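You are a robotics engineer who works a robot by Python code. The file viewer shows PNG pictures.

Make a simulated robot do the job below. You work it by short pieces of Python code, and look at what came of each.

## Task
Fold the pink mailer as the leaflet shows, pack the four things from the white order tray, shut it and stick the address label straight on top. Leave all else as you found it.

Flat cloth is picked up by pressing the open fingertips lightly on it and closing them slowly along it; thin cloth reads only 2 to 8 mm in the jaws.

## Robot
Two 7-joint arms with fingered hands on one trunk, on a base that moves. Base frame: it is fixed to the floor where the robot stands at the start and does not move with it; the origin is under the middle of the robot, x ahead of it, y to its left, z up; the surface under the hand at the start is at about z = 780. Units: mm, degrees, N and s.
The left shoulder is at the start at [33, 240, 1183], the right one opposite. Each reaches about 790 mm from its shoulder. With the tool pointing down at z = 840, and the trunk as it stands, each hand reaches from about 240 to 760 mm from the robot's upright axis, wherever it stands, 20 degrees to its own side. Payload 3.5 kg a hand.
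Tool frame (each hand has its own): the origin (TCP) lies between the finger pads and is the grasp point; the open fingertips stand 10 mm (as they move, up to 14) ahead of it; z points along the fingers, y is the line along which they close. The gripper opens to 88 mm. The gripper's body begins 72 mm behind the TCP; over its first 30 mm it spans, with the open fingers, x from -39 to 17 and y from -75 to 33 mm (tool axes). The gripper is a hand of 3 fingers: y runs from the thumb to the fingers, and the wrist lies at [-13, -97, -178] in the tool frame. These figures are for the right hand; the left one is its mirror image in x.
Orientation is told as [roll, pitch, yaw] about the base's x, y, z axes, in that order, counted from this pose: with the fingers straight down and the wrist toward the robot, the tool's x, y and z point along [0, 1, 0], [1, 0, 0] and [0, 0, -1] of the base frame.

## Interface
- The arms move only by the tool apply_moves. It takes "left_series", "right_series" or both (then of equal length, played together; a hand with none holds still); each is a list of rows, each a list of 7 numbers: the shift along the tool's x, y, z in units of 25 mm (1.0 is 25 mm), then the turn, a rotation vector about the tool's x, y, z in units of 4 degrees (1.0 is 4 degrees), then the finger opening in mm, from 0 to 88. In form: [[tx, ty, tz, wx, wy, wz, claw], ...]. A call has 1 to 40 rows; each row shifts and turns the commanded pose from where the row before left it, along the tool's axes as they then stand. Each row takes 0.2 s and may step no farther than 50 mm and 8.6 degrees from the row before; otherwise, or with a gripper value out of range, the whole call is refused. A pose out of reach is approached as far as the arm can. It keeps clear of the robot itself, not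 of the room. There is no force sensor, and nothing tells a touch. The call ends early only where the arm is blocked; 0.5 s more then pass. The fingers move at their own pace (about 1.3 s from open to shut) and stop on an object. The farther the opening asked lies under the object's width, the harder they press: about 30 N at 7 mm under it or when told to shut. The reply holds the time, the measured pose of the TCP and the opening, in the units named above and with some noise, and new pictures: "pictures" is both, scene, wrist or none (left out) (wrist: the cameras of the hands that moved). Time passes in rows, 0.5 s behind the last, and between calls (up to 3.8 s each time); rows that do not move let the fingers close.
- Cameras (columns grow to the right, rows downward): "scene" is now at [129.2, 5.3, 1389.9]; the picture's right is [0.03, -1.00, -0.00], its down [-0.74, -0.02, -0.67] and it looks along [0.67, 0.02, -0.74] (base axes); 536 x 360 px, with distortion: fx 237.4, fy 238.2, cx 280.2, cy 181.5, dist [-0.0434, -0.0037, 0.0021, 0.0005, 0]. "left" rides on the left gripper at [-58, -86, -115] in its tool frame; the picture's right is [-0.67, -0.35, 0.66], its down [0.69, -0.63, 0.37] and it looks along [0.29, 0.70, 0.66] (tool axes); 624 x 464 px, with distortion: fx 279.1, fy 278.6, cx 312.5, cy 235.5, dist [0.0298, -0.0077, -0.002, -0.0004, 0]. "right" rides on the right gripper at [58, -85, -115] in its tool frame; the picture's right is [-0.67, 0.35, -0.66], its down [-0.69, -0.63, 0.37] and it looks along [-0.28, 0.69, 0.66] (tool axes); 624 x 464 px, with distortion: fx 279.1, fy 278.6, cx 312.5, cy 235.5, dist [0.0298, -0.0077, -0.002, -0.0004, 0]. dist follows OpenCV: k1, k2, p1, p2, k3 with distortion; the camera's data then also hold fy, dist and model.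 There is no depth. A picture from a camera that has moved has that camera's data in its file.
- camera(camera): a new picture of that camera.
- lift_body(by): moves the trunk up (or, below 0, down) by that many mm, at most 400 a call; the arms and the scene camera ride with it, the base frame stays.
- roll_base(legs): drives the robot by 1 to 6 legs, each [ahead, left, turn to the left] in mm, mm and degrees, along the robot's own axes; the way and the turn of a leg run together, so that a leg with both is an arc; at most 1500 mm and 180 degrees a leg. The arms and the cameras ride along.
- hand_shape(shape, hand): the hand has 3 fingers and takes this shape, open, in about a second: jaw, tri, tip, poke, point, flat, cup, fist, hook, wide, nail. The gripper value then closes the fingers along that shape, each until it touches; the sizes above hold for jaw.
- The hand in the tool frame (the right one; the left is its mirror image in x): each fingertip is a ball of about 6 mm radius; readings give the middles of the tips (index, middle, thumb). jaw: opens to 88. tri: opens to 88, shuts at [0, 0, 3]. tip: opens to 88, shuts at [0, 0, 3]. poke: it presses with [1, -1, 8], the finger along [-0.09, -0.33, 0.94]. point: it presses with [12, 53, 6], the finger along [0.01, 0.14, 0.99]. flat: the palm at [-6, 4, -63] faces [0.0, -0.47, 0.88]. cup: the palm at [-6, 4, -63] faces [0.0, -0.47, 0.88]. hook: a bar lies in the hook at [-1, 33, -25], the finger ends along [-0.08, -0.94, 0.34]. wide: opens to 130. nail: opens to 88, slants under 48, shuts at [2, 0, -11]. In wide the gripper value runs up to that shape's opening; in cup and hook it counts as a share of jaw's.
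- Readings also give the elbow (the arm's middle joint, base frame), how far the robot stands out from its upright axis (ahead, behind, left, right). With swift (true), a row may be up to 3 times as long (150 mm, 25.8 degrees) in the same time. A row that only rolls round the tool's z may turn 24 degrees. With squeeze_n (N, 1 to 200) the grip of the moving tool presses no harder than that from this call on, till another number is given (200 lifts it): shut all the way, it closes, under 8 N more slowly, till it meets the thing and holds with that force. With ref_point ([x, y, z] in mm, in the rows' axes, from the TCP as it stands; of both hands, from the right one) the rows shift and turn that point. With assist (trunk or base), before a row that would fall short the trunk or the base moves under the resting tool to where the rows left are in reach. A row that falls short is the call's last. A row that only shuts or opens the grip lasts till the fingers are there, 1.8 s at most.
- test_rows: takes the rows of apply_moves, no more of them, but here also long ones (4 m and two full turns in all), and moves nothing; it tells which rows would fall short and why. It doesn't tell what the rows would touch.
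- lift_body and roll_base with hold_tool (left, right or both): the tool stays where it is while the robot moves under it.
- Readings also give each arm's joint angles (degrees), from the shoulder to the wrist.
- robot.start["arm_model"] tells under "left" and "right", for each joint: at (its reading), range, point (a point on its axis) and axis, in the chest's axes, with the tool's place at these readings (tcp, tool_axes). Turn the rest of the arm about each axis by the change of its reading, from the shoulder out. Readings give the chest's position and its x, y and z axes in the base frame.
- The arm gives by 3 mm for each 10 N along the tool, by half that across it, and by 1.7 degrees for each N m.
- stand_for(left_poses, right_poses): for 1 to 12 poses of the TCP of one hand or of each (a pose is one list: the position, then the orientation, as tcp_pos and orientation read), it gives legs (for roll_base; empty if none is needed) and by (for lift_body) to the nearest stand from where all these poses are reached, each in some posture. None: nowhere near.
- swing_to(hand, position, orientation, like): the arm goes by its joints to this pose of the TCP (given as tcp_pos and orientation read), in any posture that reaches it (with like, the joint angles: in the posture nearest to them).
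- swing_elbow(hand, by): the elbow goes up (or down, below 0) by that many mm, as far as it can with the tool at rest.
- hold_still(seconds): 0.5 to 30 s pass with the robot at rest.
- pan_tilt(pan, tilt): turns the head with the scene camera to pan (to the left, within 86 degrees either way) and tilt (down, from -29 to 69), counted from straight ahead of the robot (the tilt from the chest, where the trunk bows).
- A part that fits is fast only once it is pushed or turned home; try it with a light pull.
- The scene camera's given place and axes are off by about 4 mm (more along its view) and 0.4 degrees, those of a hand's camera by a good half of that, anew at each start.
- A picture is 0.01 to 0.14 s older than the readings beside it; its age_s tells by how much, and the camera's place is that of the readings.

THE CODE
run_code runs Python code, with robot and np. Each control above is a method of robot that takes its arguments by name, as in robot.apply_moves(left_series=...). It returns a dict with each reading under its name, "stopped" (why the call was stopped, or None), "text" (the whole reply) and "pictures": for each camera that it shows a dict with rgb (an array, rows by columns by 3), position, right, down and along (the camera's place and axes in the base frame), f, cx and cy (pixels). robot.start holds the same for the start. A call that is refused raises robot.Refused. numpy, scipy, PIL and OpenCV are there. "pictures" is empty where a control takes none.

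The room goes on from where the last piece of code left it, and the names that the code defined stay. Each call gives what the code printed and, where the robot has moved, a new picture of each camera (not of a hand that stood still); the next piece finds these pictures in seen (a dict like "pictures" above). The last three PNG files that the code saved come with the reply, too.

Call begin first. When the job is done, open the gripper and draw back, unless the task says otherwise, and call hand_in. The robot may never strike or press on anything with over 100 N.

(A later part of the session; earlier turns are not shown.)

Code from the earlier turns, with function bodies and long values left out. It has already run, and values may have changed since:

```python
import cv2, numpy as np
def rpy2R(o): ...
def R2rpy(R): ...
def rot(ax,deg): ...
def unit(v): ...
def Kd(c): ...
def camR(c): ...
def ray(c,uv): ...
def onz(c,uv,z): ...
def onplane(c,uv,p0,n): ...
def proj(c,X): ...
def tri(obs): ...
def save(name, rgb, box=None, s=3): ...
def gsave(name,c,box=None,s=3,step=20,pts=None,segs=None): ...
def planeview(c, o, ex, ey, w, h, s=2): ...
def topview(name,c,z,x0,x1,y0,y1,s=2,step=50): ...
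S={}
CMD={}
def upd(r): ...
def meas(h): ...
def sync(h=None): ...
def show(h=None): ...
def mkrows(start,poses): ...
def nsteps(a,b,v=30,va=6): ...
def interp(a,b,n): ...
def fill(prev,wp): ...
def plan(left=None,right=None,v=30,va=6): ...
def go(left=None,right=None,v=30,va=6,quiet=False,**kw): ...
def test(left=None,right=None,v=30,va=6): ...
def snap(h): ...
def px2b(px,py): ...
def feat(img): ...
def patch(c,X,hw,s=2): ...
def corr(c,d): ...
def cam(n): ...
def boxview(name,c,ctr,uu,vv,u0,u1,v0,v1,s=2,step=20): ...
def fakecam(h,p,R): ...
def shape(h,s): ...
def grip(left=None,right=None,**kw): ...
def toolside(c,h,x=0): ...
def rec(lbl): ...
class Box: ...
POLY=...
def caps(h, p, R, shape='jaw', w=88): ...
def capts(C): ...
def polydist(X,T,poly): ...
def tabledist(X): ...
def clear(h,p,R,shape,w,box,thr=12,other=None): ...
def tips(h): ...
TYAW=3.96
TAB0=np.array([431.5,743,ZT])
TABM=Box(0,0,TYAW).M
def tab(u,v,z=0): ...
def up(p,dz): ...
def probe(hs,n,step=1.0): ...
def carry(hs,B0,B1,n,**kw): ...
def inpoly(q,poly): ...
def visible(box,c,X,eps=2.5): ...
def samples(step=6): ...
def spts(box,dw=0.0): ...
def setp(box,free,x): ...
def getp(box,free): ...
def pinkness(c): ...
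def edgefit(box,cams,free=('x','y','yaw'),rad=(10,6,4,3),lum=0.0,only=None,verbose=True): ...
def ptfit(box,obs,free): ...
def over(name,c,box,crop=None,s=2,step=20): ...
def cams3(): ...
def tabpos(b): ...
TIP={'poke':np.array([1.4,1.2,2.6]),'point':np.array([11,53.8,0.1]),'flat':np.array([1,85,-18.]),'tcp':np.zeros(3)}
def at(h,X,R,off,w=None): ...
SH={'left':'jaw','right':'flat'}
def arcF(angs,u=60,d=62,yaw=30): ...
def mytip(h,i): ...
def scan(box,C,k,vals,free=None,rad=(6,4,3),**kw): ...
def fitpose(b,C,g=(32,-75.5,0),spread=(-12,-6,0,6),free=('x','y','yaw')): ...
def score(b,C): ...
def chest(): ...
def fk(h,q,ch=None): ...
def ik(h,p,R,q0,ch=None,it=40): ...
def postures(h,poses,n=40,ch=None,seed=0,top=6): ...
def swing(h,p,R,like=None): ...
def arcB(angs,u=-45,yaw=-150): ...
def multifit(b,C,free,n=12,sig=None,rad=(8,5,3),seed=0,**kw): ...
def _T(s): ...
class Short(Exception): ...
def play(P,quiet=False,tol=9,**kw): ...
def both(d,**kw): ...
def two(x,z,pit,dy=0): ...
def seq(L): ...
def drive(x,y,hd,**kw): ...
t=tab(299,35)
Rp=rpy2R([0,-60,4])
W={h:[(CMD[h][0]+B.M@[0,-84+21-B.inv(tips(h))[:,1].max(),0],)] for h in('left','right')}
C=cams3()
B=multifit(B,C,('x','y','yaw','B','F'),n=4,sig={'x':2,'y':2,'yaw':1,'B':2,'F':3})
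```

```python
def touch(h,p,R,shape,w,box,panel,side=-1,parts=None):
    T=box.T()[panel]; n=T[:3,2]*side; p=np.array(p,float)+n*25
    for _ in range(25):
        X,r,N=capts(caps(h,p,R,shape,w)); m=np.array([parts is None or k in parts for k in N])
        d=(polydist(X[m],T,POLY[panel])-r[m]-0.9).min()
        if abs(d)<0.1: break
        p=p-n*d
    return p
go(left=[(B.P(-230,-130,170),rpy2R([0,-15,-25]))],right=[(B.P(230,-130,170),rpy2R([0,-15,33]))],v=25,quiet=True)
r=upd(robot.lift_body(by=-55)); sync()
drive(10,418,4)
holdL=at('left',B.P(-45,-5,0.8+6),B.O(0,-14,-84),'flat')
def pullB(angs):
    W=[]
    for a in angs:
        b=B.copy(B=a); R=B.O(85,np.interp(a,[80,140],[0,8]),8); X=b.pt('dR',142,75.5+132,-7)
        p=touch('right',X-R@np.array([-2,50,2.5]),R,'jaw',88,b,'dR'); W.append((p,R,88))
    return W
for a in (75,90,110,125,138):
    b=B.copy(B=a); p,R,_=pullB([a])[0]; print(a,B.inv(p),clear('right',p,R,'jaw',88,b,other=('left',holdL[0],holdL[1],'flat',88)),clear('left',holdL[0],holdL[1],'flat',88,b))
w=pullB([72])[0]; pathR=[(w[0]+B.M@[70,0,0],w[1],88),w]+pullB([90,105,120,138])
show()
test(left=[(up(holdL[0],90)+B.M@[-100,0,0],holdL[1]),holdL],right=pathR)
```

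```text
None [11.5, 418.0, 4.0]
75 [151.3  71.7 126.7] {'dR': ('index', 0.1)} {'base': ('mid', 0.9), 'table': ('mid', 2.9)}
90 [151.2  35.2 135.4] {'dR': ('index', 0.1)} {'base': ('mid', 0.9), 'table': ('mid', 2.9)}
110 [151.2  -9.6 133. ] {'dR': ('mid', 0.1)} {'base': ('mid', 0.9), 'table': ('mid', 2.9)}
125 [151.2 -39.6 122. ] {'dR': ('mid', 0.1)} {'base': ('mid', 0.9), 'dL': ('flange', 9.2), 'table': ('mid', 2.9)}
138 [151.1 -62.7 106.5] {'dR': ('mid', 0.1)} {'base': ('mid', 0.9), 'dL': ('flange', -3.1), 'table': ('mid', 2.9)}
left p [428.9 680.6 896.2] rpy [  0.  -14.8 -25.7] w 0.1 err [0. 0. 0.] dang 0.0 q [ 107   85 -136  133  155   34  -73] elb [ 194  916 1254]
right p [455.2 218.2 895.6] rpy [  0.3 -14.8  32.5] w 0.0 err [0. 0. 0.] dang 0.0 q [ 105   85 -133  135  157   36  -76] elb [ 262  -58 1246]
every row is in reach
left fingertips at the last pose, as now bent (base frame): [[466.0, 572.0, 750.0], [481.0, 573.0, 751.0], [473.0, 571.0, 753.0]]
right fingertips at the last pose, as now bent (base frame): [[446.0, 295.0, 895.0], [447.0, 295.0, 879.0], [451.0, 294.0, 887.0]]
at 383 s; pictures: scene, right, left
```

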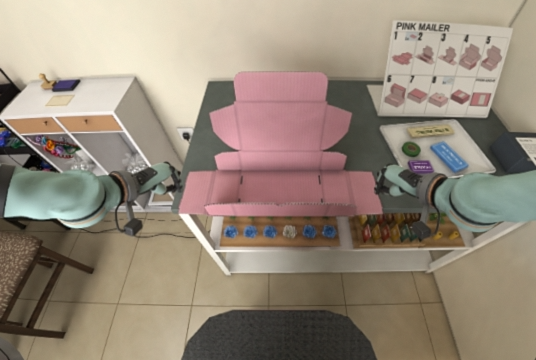

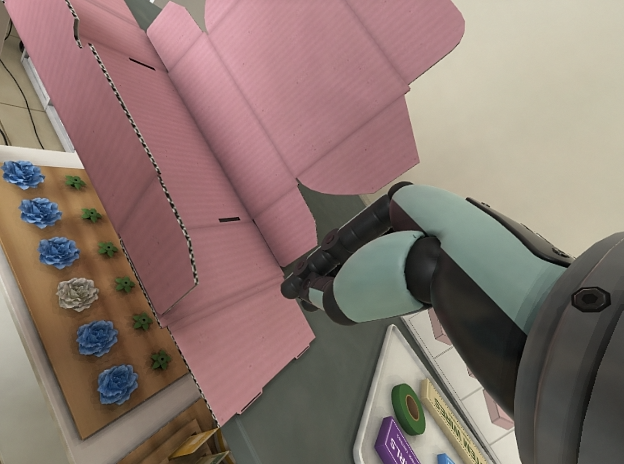

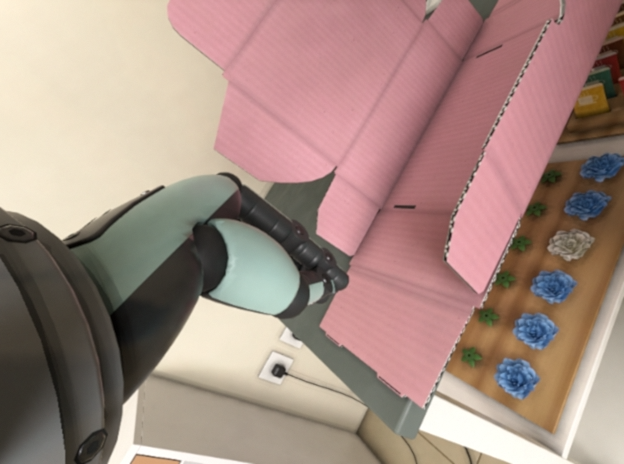

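```python
def sweepcheck(h,q1,box,w=88):
    q0=np.array(S[h+'_joint angles']); o='left' if h=='right' else 'right'; worst={}
    for t in np.linspace(0,1,16):
        p,R,pts,_=fk(h,q0+(np.array(q1)-q0)*t)
        for k,v in clear(h,p,R,SH[h],w,box,thr=70,other=(o,*meas(o),SH[o],88)).items():
            worst[k]=min(worst.get(k,999),v[-1])
    return worst
def safe_swing(h,p,R,q,box,lim=35):
    q,e=ik(h,np.array(p,float),R,q); w=sweepcheck(h,q,box); print(h,'swing to',np.round(q),'e %.1f'%e,w)
    if e>2 or (w and min(w.values())<lim): raise Short('swing not safe')
    return swing(h,p,R,like=q)
SH.update(left='jaw',right='jaw')
holdL=at('left',B.P(-62,-8,0.8+6),B.O(0,-13,-84),'flat')
print(clear('left',holdL[0],holdL[1],'flat',88,B.copy(B=138)))
startL=(B.P(-330,-160,230),B.O(0,-10,-50)); startR=(B.P(330,-160,230),B.O(30,0,20))
resL=postures('left',[startL,(up(holdL[0],90)+B.M@[-100,0,0],holdL[1]),holdL],n=30)
resR=postures('right',[startR]+pathR,n=30)
```

```text
{'base': ('mid', 0.9), 'F': ('thumb', 11.8), 'eFL': ('thumb', 10.7), 'dL': ('flange', 11.7), 'table': ('mid', 2.9)}
margin 11 [  -9   63   37  133 -107   91  131] -> [  31   38  -30   84 -111   74   92] elbow [  -1  932 1031] [190 826 938]
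margin 11 [   0   52   37  133  130 -109   15] -> [  25   12    2   84   96 -109  -40] elbow [ 31 907 979] [170 718 878]
margin 10 [   7   45   39  134 -132  124  117] -> [  26   22  -10   84 -137   95   80] elbow [ 60 883 948] [172 764 894]
margin 9 [ 26 138 -48 135   8  31  67] -> [ 41  49 -52  85 -88  55  95] elbow [  26  877 1359] [217 859 990]
margin 8 [ 48 132 -63 136 -19  30  92] -> [ 47  52 -61  85 -77  48  94] elbow [   1  903 1323] [ 231  865 1014]
margin 5 [ 144  142 -137  134  -89   65  129] -> [  70   56 -100   85  -27   31   69] elbow [ -37  932 1141] [ 285  856 1094]
margin 16 [   3   48   38  128  135 -119   57] -> [  9   2  20 105 110 -99  52] elbow [108 -56 962] [117 166 850]
margin 11 [ 20 136 -45 129   6  36 105] -> [ 20  63 -41 106 -23  27 152] elbow [ 104  -43 1354] [ 179  -67 1004]
margin 6 [   8   44   39  128 -135  130  150] -> [  12   -5   27  105 -140  108  165] elbow [125 -37 944] [126 199 852]
margin 1 [  25  134  -49  129 -162  -36  -50] -> [  29   69  -55  106 -162  -26  -37] elbow [  96  -52 1344] [ 204  -74 1037]
margin 1 [  99  128 -108  130  148  -45   -4] -> [ 14  56 -31 105 150 -31   5] elbow [  52 -101 1245] [158 -54 974]
margin 1 [  -6   59   36  128 -110   99  164] -> [  10    1   21  105 -132  100  170] elbow [  77  -89 1012] [118 171 850]
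at 383 s; pictures: none, as the robot has not moved
```

```python
go(left=[(B.P(-360,-150,230),B.O(0,-10,-40))],right=[(B.P(360,-150,230),B.O(0,-10,40))])
safe_swing('left',*startL,[0,52,37,133,130,-109,15],B)
safe_swing('right',*startR,[3,48,38,128,135,-119,57],B)
shape('left','flat'); CMD['left'][2]=88; SH['left']='flat'; grip(right=88)
test(left=[(up(holdL[0],90)+B.M@[-100,0,0],holdL[1]),holdL],right=pathR)
```

```text
PROBLEM: None |  | ['left hand out of reach, approached as far as the arm can', 'right hand out of reach, approached as far as the arm can', "left joints allow a turn about the tool's z of", "right joints allow a turn about the tool's z of"]
left p [403.5 709.7 924.7] rpy [ -0.2 -13.6 -28.4] w 0.1 err [ 75.5 -87.8 -87. ] dang 8.6 q [ 121   96 -148  135  164   21  -81] elb [ 134  932 1266]
right p [432.6 185.5 924.5] rpy [  0.3 -14.1  35.4] w 0.0 err [ 58.  106.5 -87.2] dang 9.2 q [ 118   97 -144  137  165   23  -84] elb [ 199  -79 1264]
Traceback (most recent call last):
  File "code82", line 2, in <module>
    go(left=[(B.P(-360,-150,230),B.O(0,-10,-40))],right=[(B.P(360,-150,230),B.O(0,-10,40))])
    ~~^^^^^^^^^^^^^^^^^^^^^^^^^^^^^^^^^^^^^^^^^^^^^^^^^^^^^^^^^^^^^^^^^^^^^^^^^^^^^^^^^^^^^^
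  File "code59", line 16, in play
    raise Short(str(r['stopped'])+' '+head)
Short: None
at 385 s; pictures: scene, right, left
```

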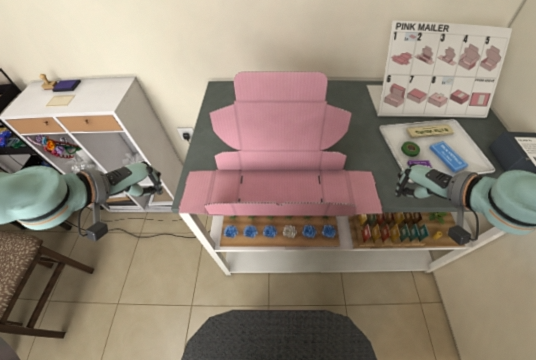

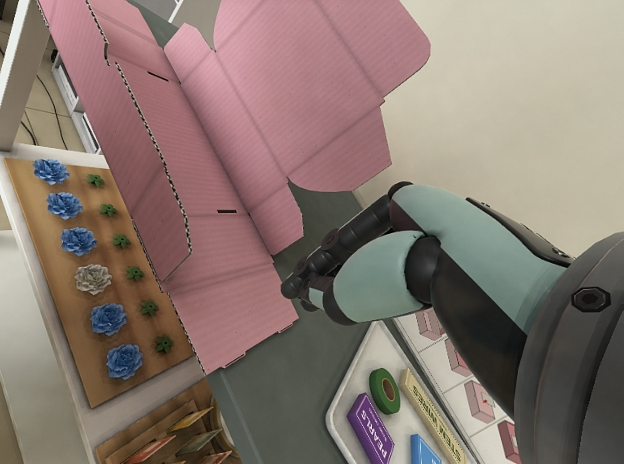

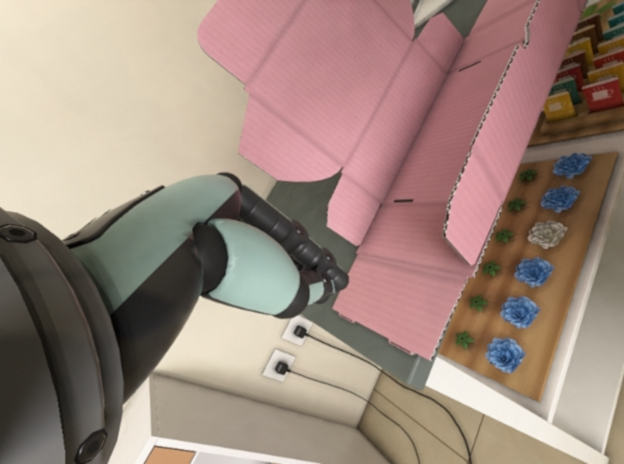

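```python
safe_swing('left',*startL,[0,52,37,133,130,-109,15],B)
safe_swing('right',*startR,[3,48,38,128,135,-119,57],B)
shape('left','flat'); CMD['left'][2]=88; SH['left']='flat'; grip(right=88)
test(left=[(up(holdL[0],90)+B.M@[-100,0,0],holdL[1]),holdL],right=pathR)
```

```text
left swing to [   0.   52.   37.  133.  130. -109.   15.] e 0.0 {}
left p [ 320.3  765.4 1011.5] rpy [ -0.1  -9.7 -46.5] w 0.1 err [0. 0. 0.] dang 0.0 q [  -2   56   37  134  129 -103   13] elb [ 19 918 994]
right swing to [   4.   49.   37.  128.  135. -119.   57.] e 0.1 {}
right p [ 361.7  107.  1012.5] rpy [30.1 -0.1 23.6] w 0.0 err [0. 0. 0.] dang 0.0 q [-29  79  39 126 133 -68  24] elb [  41 -116 1123]
every row is in reach
left fingertips at the last pose, as now bent (base frame): [[471.0, 516.0, 794.0], [491.0, 511.0, 791.0], [441.0, 548.0, 805.0]]
right fingertips at the last pose, as now bent (base frame): [[497.0, 307.0, 885.0], [495.0, 306.0, 871.0], [400.0, 285.0, 894.0]]
at 401 s; pictures: scene, right, left
```

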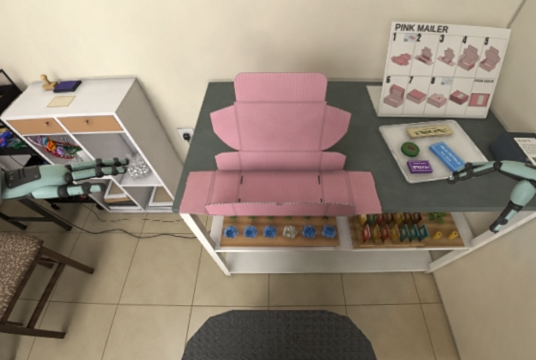

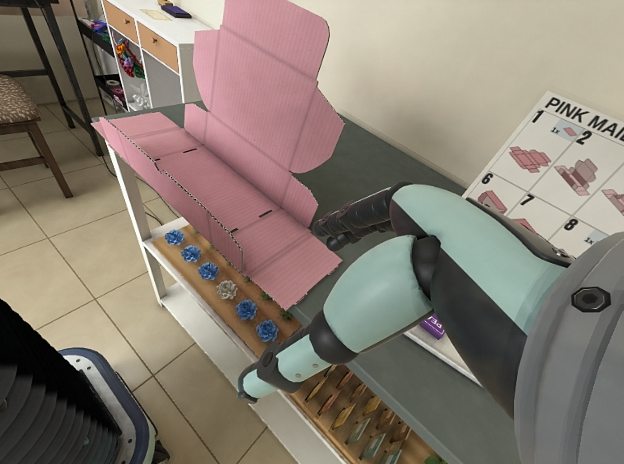

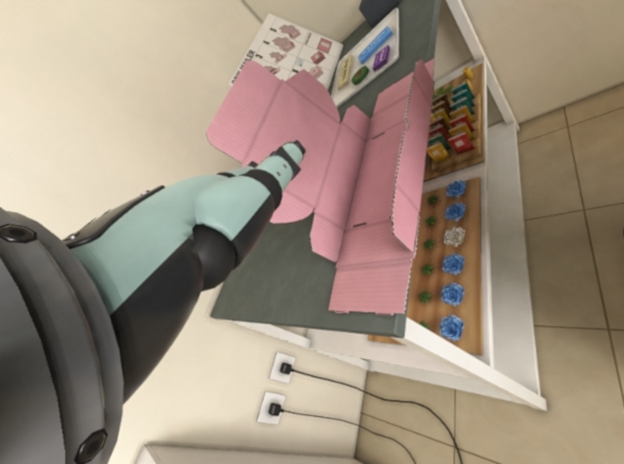

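```python
def pathclear(box,left=None,right=None,thr=8):
    P=plan(left,right,12,4); worst={}
    for h in P:
        o='left' if h=='right' else 'right'
        for i,ps in enumerate(P[h]):
            op=P[o][i] if o in P else CMD[o]
            for k,v in clear(h,ps[0],ps[1],SH[h],min(ps[2],88),box,thr=thr,other=(o,op[0],op[1],SH[o],min(op[2],88))).items():
                if (h,k) not in worst or v[-1]<worst[(h,k)][0][-1]: worst[(h,k)]=(v,'%d/%d'%(i+1,len(P[h])))
    print('clear:',worst); return worst
C=cams3(); B=multifit(B,C,('x','y','yaw','B','F'),n=3,sig={'x':2,'y':2,'yaw':1,'B':2,'F':3})
TIP['flat']=mytip('left',1)
holdL=at('left',B.P(-62,-8,0.8+6),B.O(0,-13,-84),'flat')
w=pullB([70])[0]
LL=[(up(holdL[0],110)+B.M@[-90,0,0],holdL[1]),(up(holdL[0],12),holdL[1])]; RR=[(w[0]+B.M@[80,0,0],w[1],88),w]
pathclear(B,LL,RR)
go(LL,RR,v=20); sync()
go(left=[(up(holdL[0],-5),holdL[1])],v=6); print(B.inv(tips('left')),S['left_fingertips'],B.inv(tips('right')))
```

```text
563.1 {'x': 505.4, 'y': 448.0, 'yaw': 4.0, 'B': 79.5, 'F': 89.7}
563.0 {'x': 505.4, 'y': 448.0, 'yaw': 4.0, 'B': 79.5, 'F': 89.7}
562.9 {'x': 505.4, 'y': 448.0, 'yaw': 4.0, 'B': 79.5, 'F': 89.7}
clear: {}
left p [473.1 589.7 767.7] rpy [  0.2 -13.2 -79.9] w 0.0 err [3.4 0.6 2.9] dang 0.3 q [  26   18   -4   86   99 -103  -38] elb [173 748 891]
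right p [598.2 304.2 902. ] rpy [85.2  0.2 12. ] w 82.5 err [-0.6  1.3 -1.7] dang 0.3 q [ 34  30 -11  69 134 -62  18] elb [254  67 925]
left p [469.1 588.6 747.4] rpy [  0.2 -13.7 -79.8] w 0.0 err [-0.6 -0.5 -0.4] dang 0.8 q [  25   16   -3   83   97 -102  -42] elb [168 739 883]
[[ -68.2  -28.1    5.2]
 [ -60.2   -8.3    4.3]
 [-102.4  -57.1   16.2]] [[-9.7, 81.2, -20.9], [9.1, 90.8, -17.6], [-34.7, 47.7, -40.5]] [[140.6 131.5 124.9]
 [140.8 132.1 111.1]
 [155.9  32.7 120.2]]
at 407 s; pictures: scene, right, left
```

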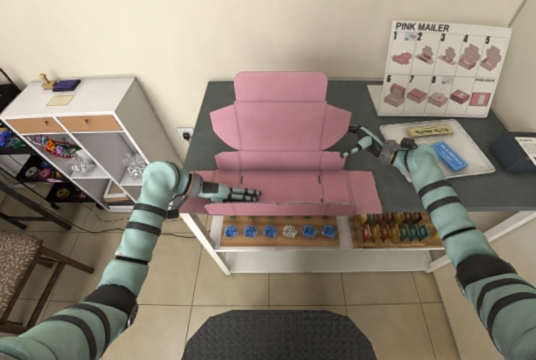

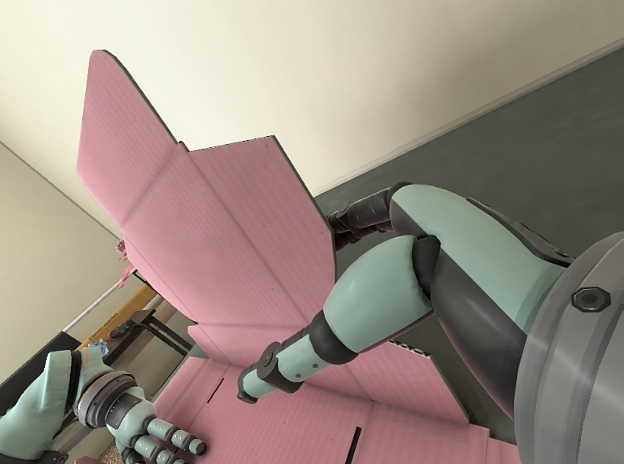

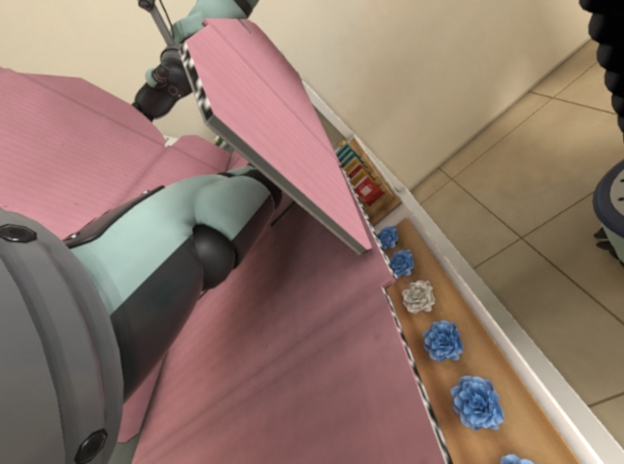

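```python
go(left=[(up(CMD['left'][0],-3),)]); print(B.inv(tips('left')),S['left_fingertips'])
go(right=pullB([80,88,96,104,112,120,126,132]),v=10)
C=cams3(); b=multifit(B.copy(B=126,lid=6),C,('x','y','yaw','B','lid','dR'),n=8,sig={'x':2,'y':2,'yaw':1,'B':4,'lid':4,'dR':4},rad=(12,8,5,3))
over('a.png',C[0],b,(130,60,430,280),4); over('b.png',C[2],b)
```

```text
left p [468.8 589.  746.7] rpy [  0.2 -14.1 -79.7] w 0.0 err [-0.9 -0.1  1.9] dang 1.2 q [  25   16   -2   83   97 -102  -43] elb [167 739 880]
[[ -68.6  -28.7    6.1]
 [ -60.1   -7.4    5.9]
 [-103.1  -57.3   15.8]] [[-10.1, 81.7, -21.9], [10.1, 92.1, -19.0], [-34.7, 47.7, -40.5]]
right p [463.9 293.2 896.8] rpy [84.8  6.5 11.9] w 83.2 err [ 0.4 -0.4  0.7] dang 0.5 q [ 10  39 -12 103 126 -50  30] elb [135   0 915]
670.5 {'x': 504.9, 'y': 448.7, 'yaw': 3.8, 'B': 123.8, 'lid': 3.9, 'dR': 3.2}
670.4 {'x': 504.9, 'y': 448.4, 'yaw': 3.8, 'B': 123.8, 'lid': 3.9, 'dR': 3.4}
669.5 {'x': 504.9, 'y': 448.7, 'yaw': 3.8, 'B': 123.9, 'lid': 3.8, 'dR': 3.3}
at 411 s; pictures: scene, right, a.png, b.png
```

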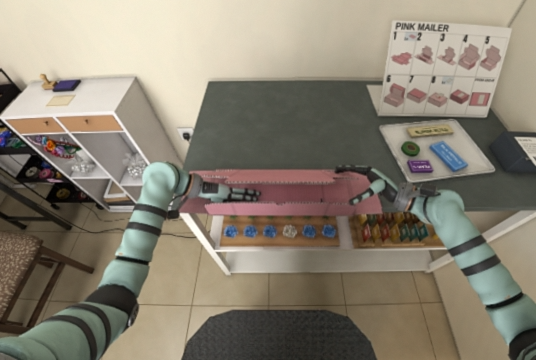

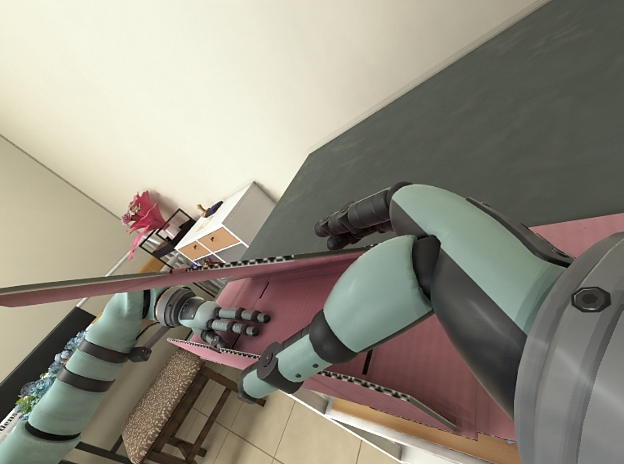

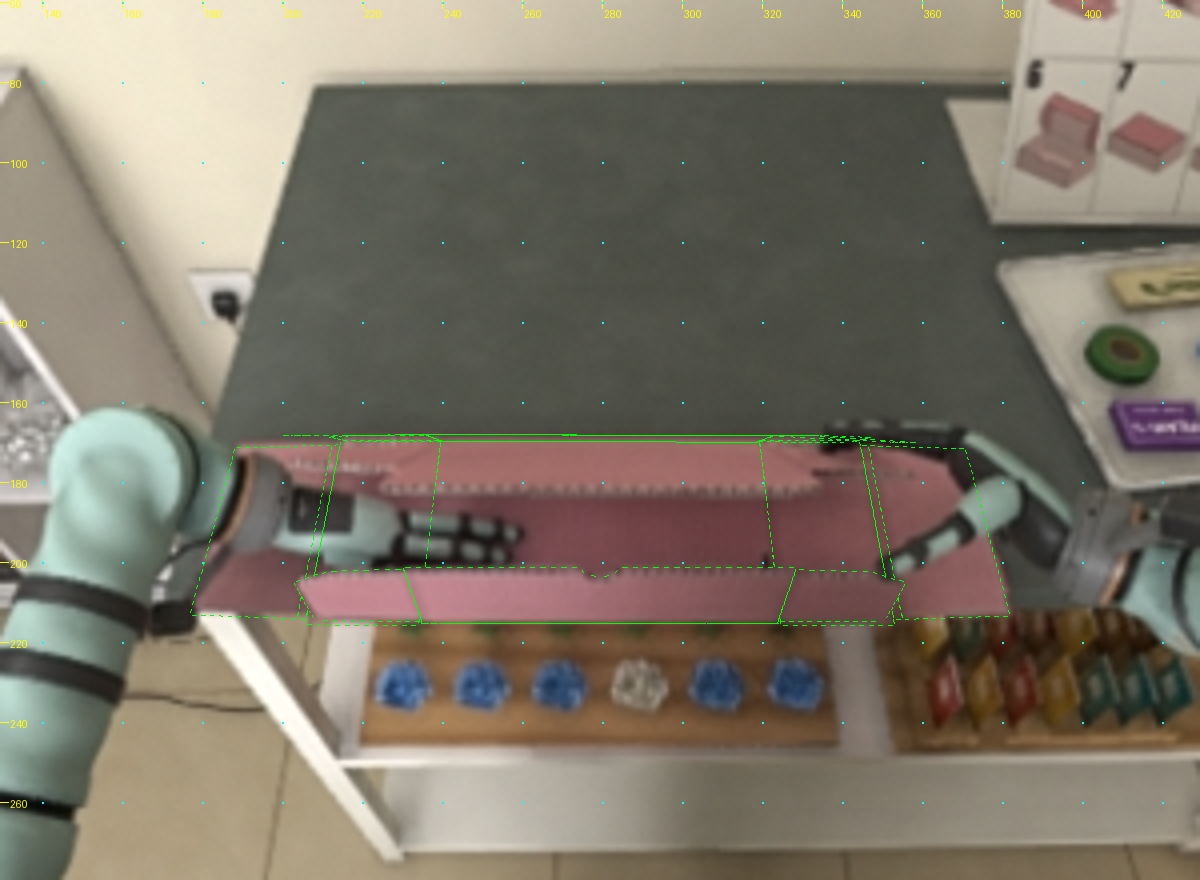

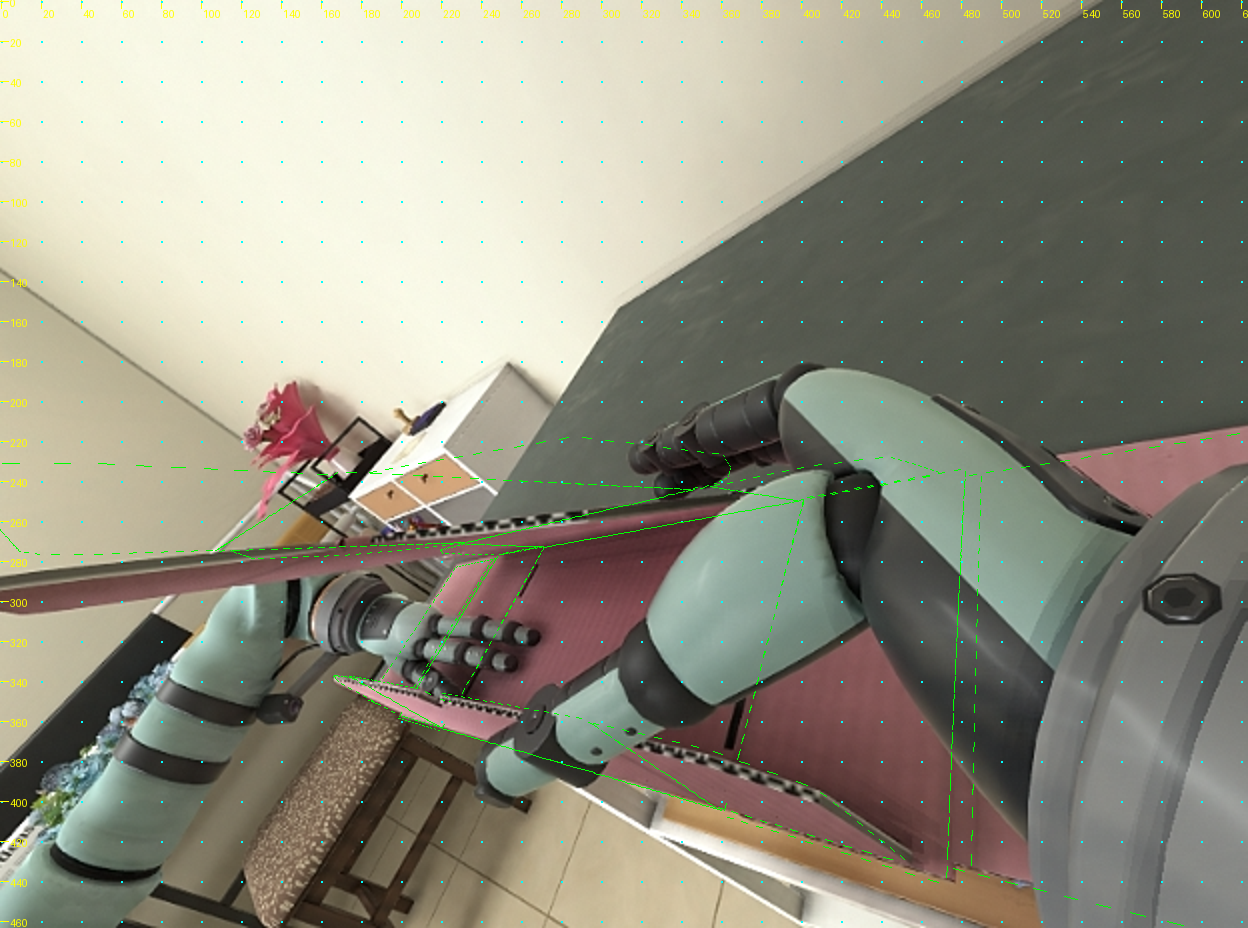

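```python
b=ptfit(B.copy(B=126,lid=8,dR=3),[(C[0],('tuck',0,367),(278,182)),(C[0],('dL',-176,268),(201,175)),(C[0],('dR',176,268),(358,177)),(C[2],('dR',176,268),(293,256)),(C[2],('dR',109.5,291),(186,267)),(C[2],('eBL',-189,132),(218,280))],('B','lid','dR'))
over('a.png',C[0],b,(170,140,400,230),6); over('b.png',C[2],b,(100,200,420,380),4)
```

```text
ptfit {'B': 129.0, 'lid': 3.4, 'dR': 4.8} [ 1.8 -0.3 -0.4  0.7  0.7  1.   1.  -0.3 -1.5  0.1  3.2 -0.6]
at 411 s; pictures: a.png, b.png
```

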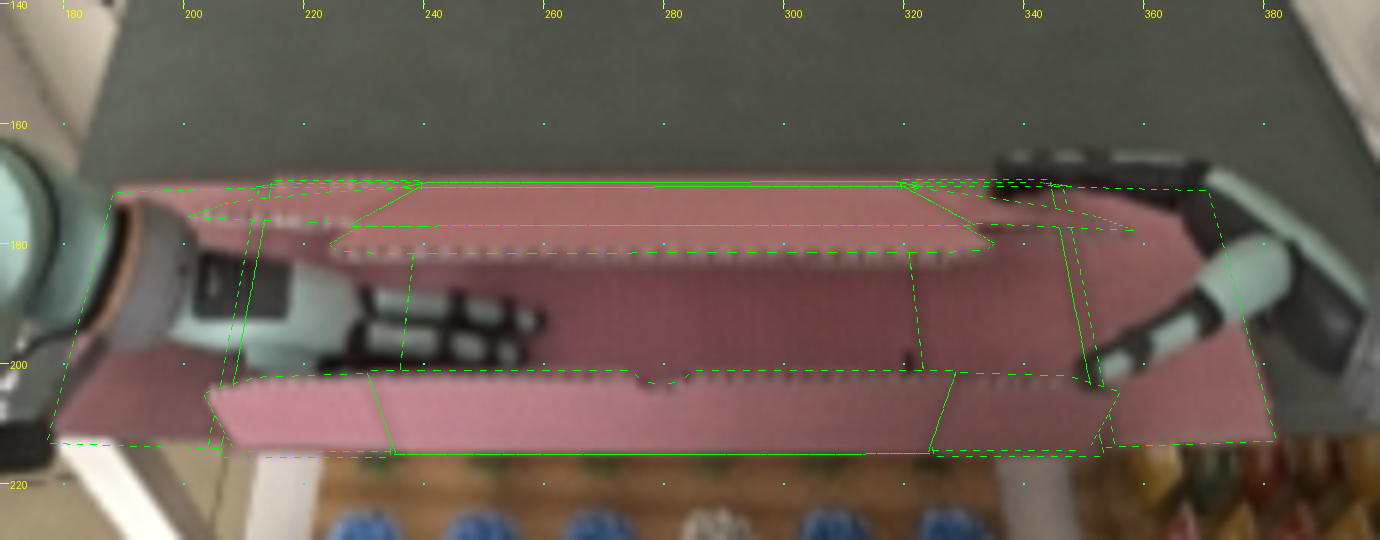

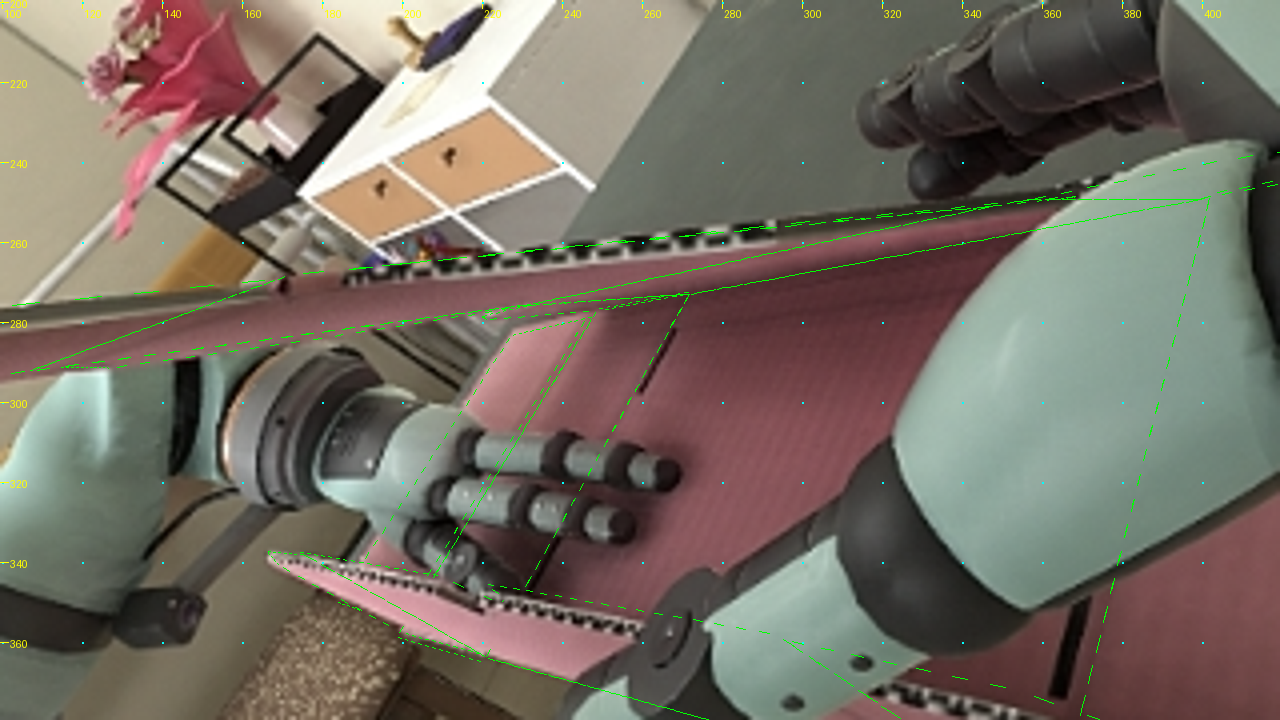

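```python
go(right=pullB([137,142]),v=8); upd(robot.hold_still(seconds=1.5))
C=cams3(); gsave('a.png',C[0],(170,140,400,240),6,segs=B.copy(B=139,lid=3.5).segs(['lid','tuck','dL','dR']))
go(right=pullB([134,124,114,104,94,84,76]),v=10)
C=cams3(); b=multifit(B.copy(B=91),C,('x','y','yaw','B','lid','F'),n=6,sig={'x':1,'y':1,'yaw':.5,'B':4,'lid':2,'F':2},rad=(12,8,5,3))
over('b.png',C[2],b)
```

```text
right p [447.1 292.9 882.7] rpy [84.6  7.9 11.8] w 82.5 err [0.1 0.4 0.5] dang 0.4 q [  6  39 -12 104 125 -50  29] elb [119  -1 914]
right p [585.9 302.1 909.2] rpy [84.8  0.  12.1] w 83.1 err [ 0.9  0.2 -0. ] dang 0.2 q [ 31  31 -11  74 133 -61  20] elb [243  58 924]
401.2 {'x': 505.9, 'y': 444.7, 'yaw': 3.1, 'B': 63.9, 'lid': 34.9, 'F': 87.3}
398.0 {'x': 505.8, 'y': 444.3, 'yaw': 3.2, 'B': 64.8, 'lid': 33.8, 'F': 87.4}
378.5 {'x': 505.9, 'y': 444.4, 'yaw': 3.2, 'B': 107.4, 'lid': -18.0, 'F': 87.2}
at 419 s; pictures: scene, right, left, a.png, b.png
```

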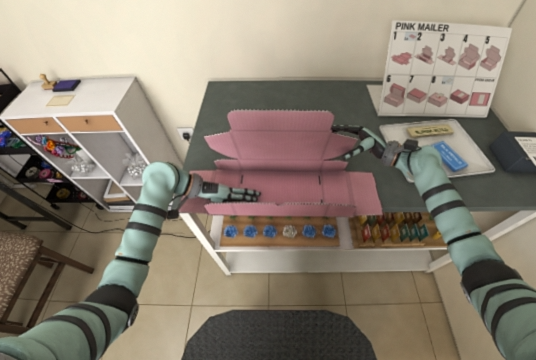

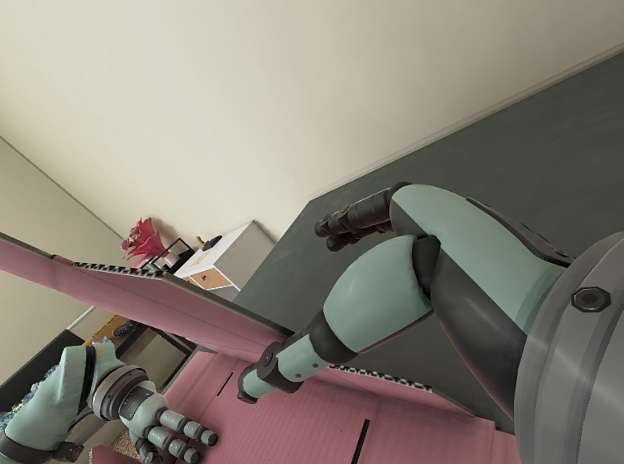

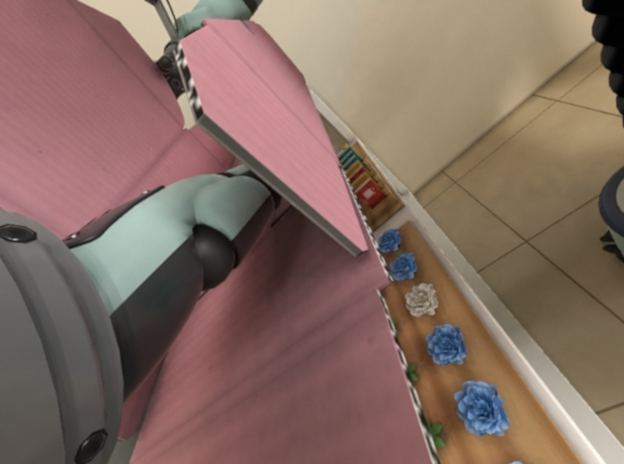

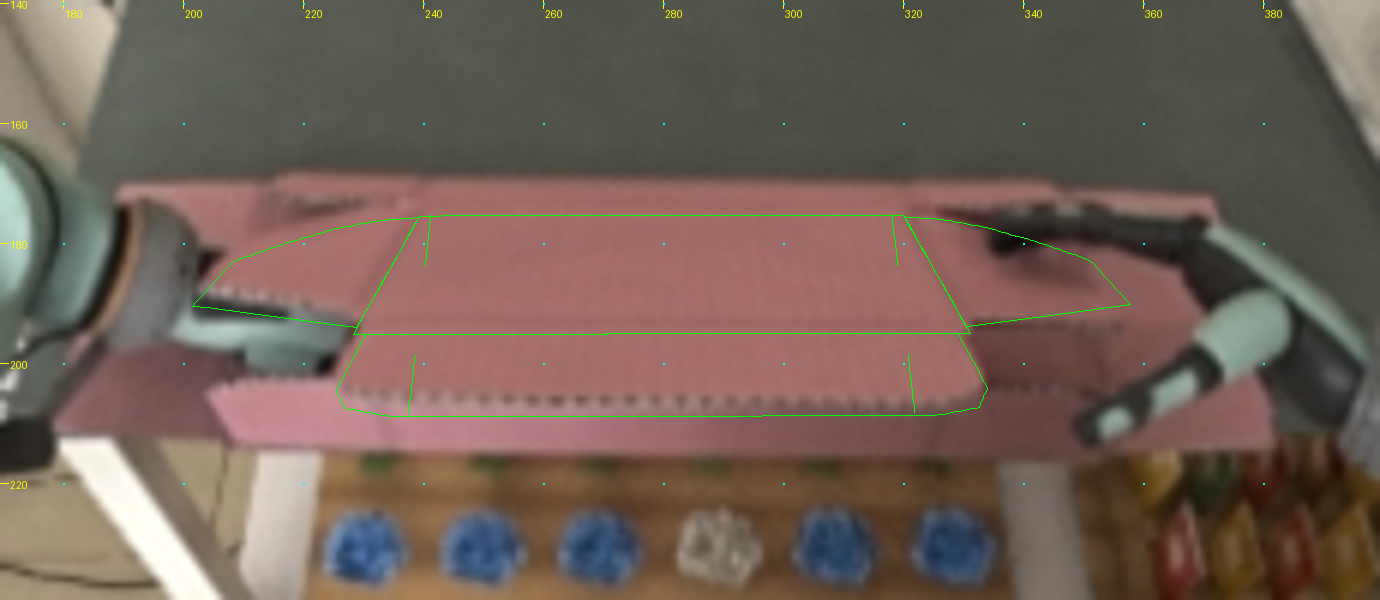

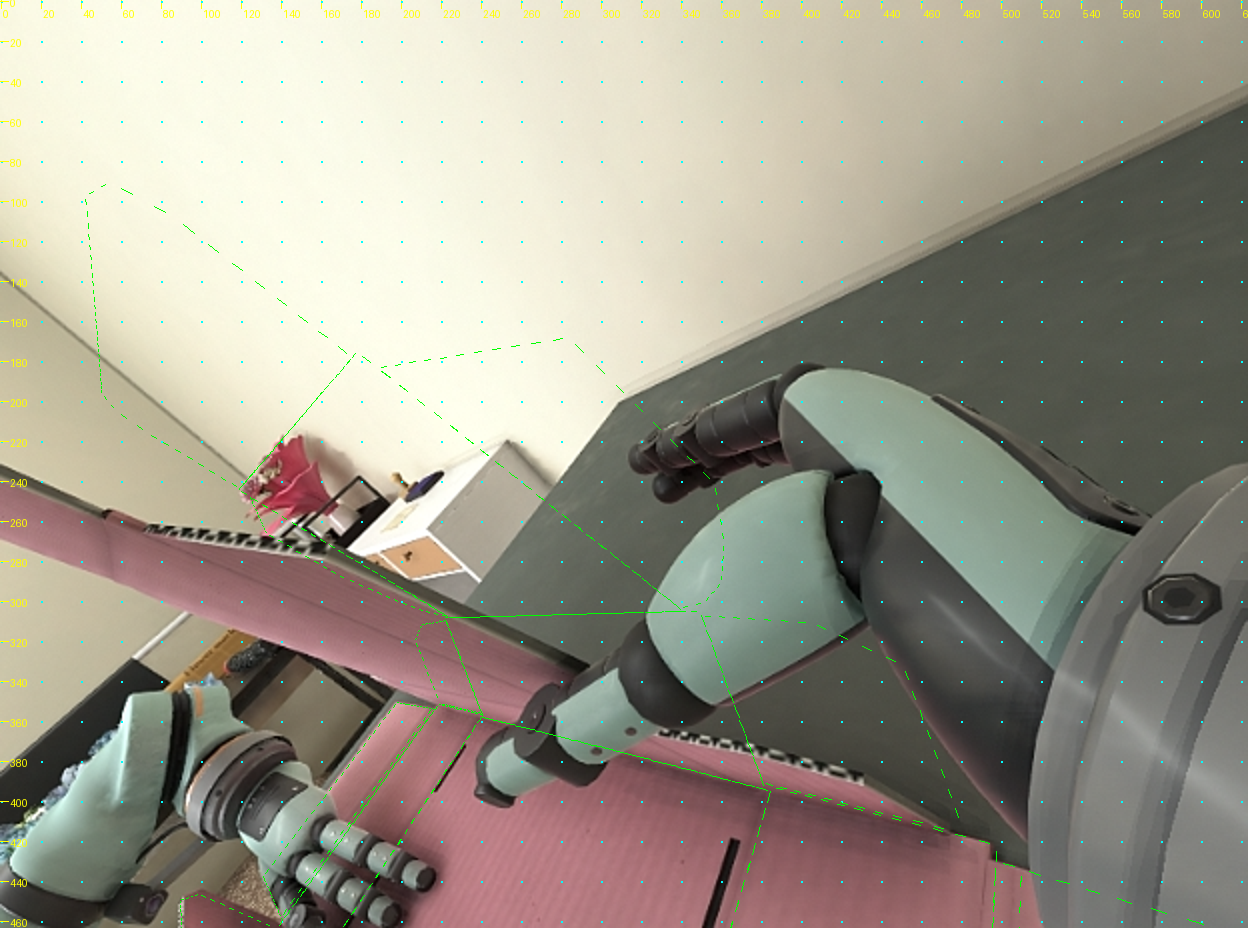

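```python
B.x,B.y,B.yaw=505.9,444.6,3.2; B.a['F']=88
def fitlid(b0,**kw):
    C=cams3(); b=multifit(b0,C,('B','lid','dR','dL'),n=4,sig={'B':2,'lid':2,'dR':2,'dL':2},rad=(8,5,3),**kw); return b,C
b,C=fitlid(B.copy(B=107,lid=2)); print(S['time'],clear('right',*meas('right'),'jaw',88,b))
upd(robot.hold_still(seconds=20)); b,C=fitlid(b); print(S['time'])
over('a.png',C[2],b); over('b.png',C[0],b,(170,80,400,240),5)
```

```text
456.5 {'B': 107.1, 'lid': -3.3, 'dR': 0.3, 'dL': -2.4}
391.9 {'B': 106.4, 'lid': 1.3, 'dR': 5.7, 'dL': -3.9}
388.9 {'B': 107.1, 'lid': 0.6, 'dR': 4.5, 'dL': -3.9}
418.8 {'dR': ('thumb', -1.7)}
458.9 {'B': 107.1, 'lid': -3.6, 'dR': -2.9, 'dL': -2.5}
457.5 {'B': 107.0, 'lid': -3.3, 'dR': 0.2, 'dL': -2.5}
457.5 {'B': 107.0, 'lid': -3.4, 'dR': 0.2, 'dL': -2.5}
438.8
at 439 s; pictures: scene, a.png, b.png
```

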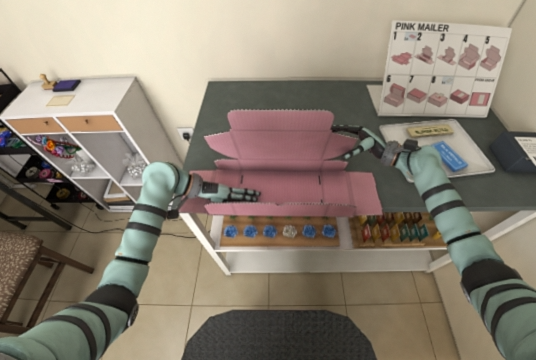

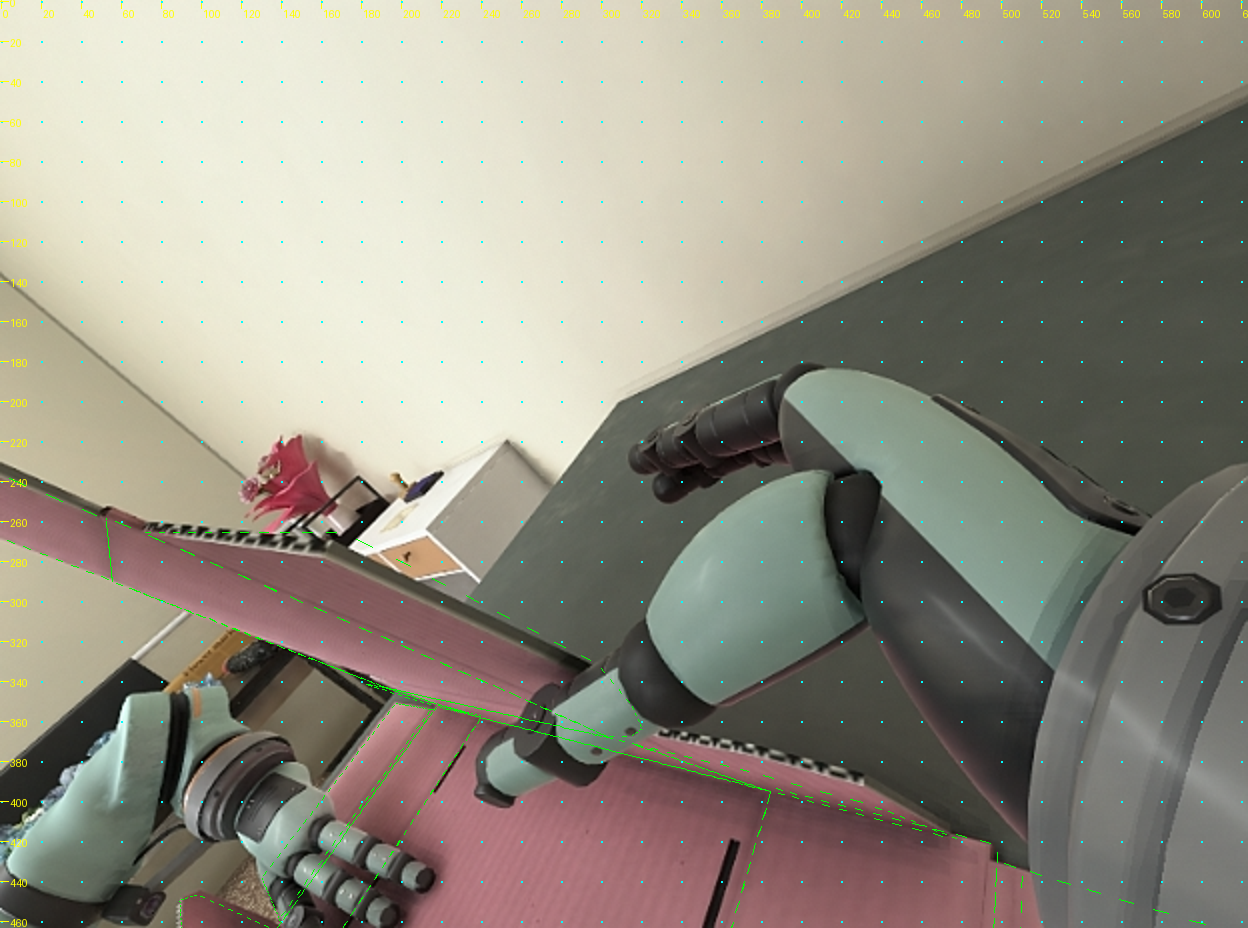

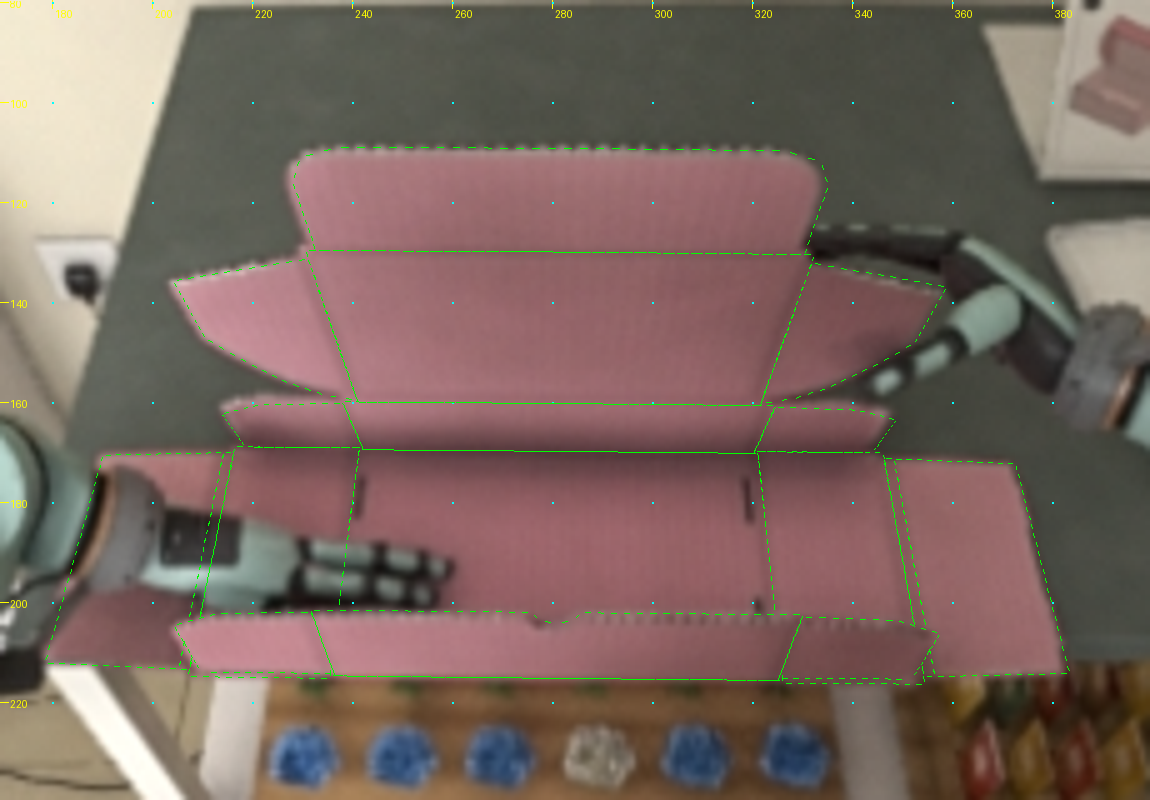

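```python
p0=CMD['right'][0].copy(); t=B.inv(tips('right')[2]); print(t)
dv=(75.5+6-7.5)-t[1]
go(right=[(p0+B.M@[-6,dv,4],)],v=6)
b,C=fitlid(B.copy(B=88,lid=0))
go(right=[(p0+B.M@[-6,dv-42,4],)],v=6)
b,C=fitlid(B.copy(B=93,lid=0)); print(B.inv(tips('right')))
over('a.png',C[2],b)
```

```text
[153.   22.8 126.9]
right p [636.1 311.  913.3] rpy [84.9 -0.1 12.1] w 83.0 err [0.3 0.2 0.1] dang 0.2 q [ 42  28 -10  56 136 -66  16] elb [294  88 948]
410.1 {'B': 89.1, 'lid': -7.3, 'dR': -8.0, 'dL': -4.1}
395.4 {'B': 89.2, 'lid': -7.0, 'dR': -8.7, 'dL': -5.0}
394.6 {'B': 89.1, 'lid': -6.8, 'dR': -8.6, 'dL': -5.0}
right p [595.  309.8 912.8] rpy [84.8  0.  12.1] w 83.0 err [ 1.1  1.4 -0.4] dang 0.2 q [ 33  30 -11  72 132 -61  20] elb [255  62 928]
432.0 {'B': 92.0, 'lid': 0.1, 'dR': 0.5, 'dL': 0.3}
431.9 {'B': 92.0, 'lid': 0.1, 'dR': 0.6, 'dL': 0.4}
429.9 {'B': 92.0, 'lid': 0.0, 'dR': -3.5, 'dL': 0.3}
[[129.5 130.5 135.7]
 [128.5 130.6 122.1]
 [146.   30.8 130.6]]
at 443 s; pictures: scene, right, a.png
```

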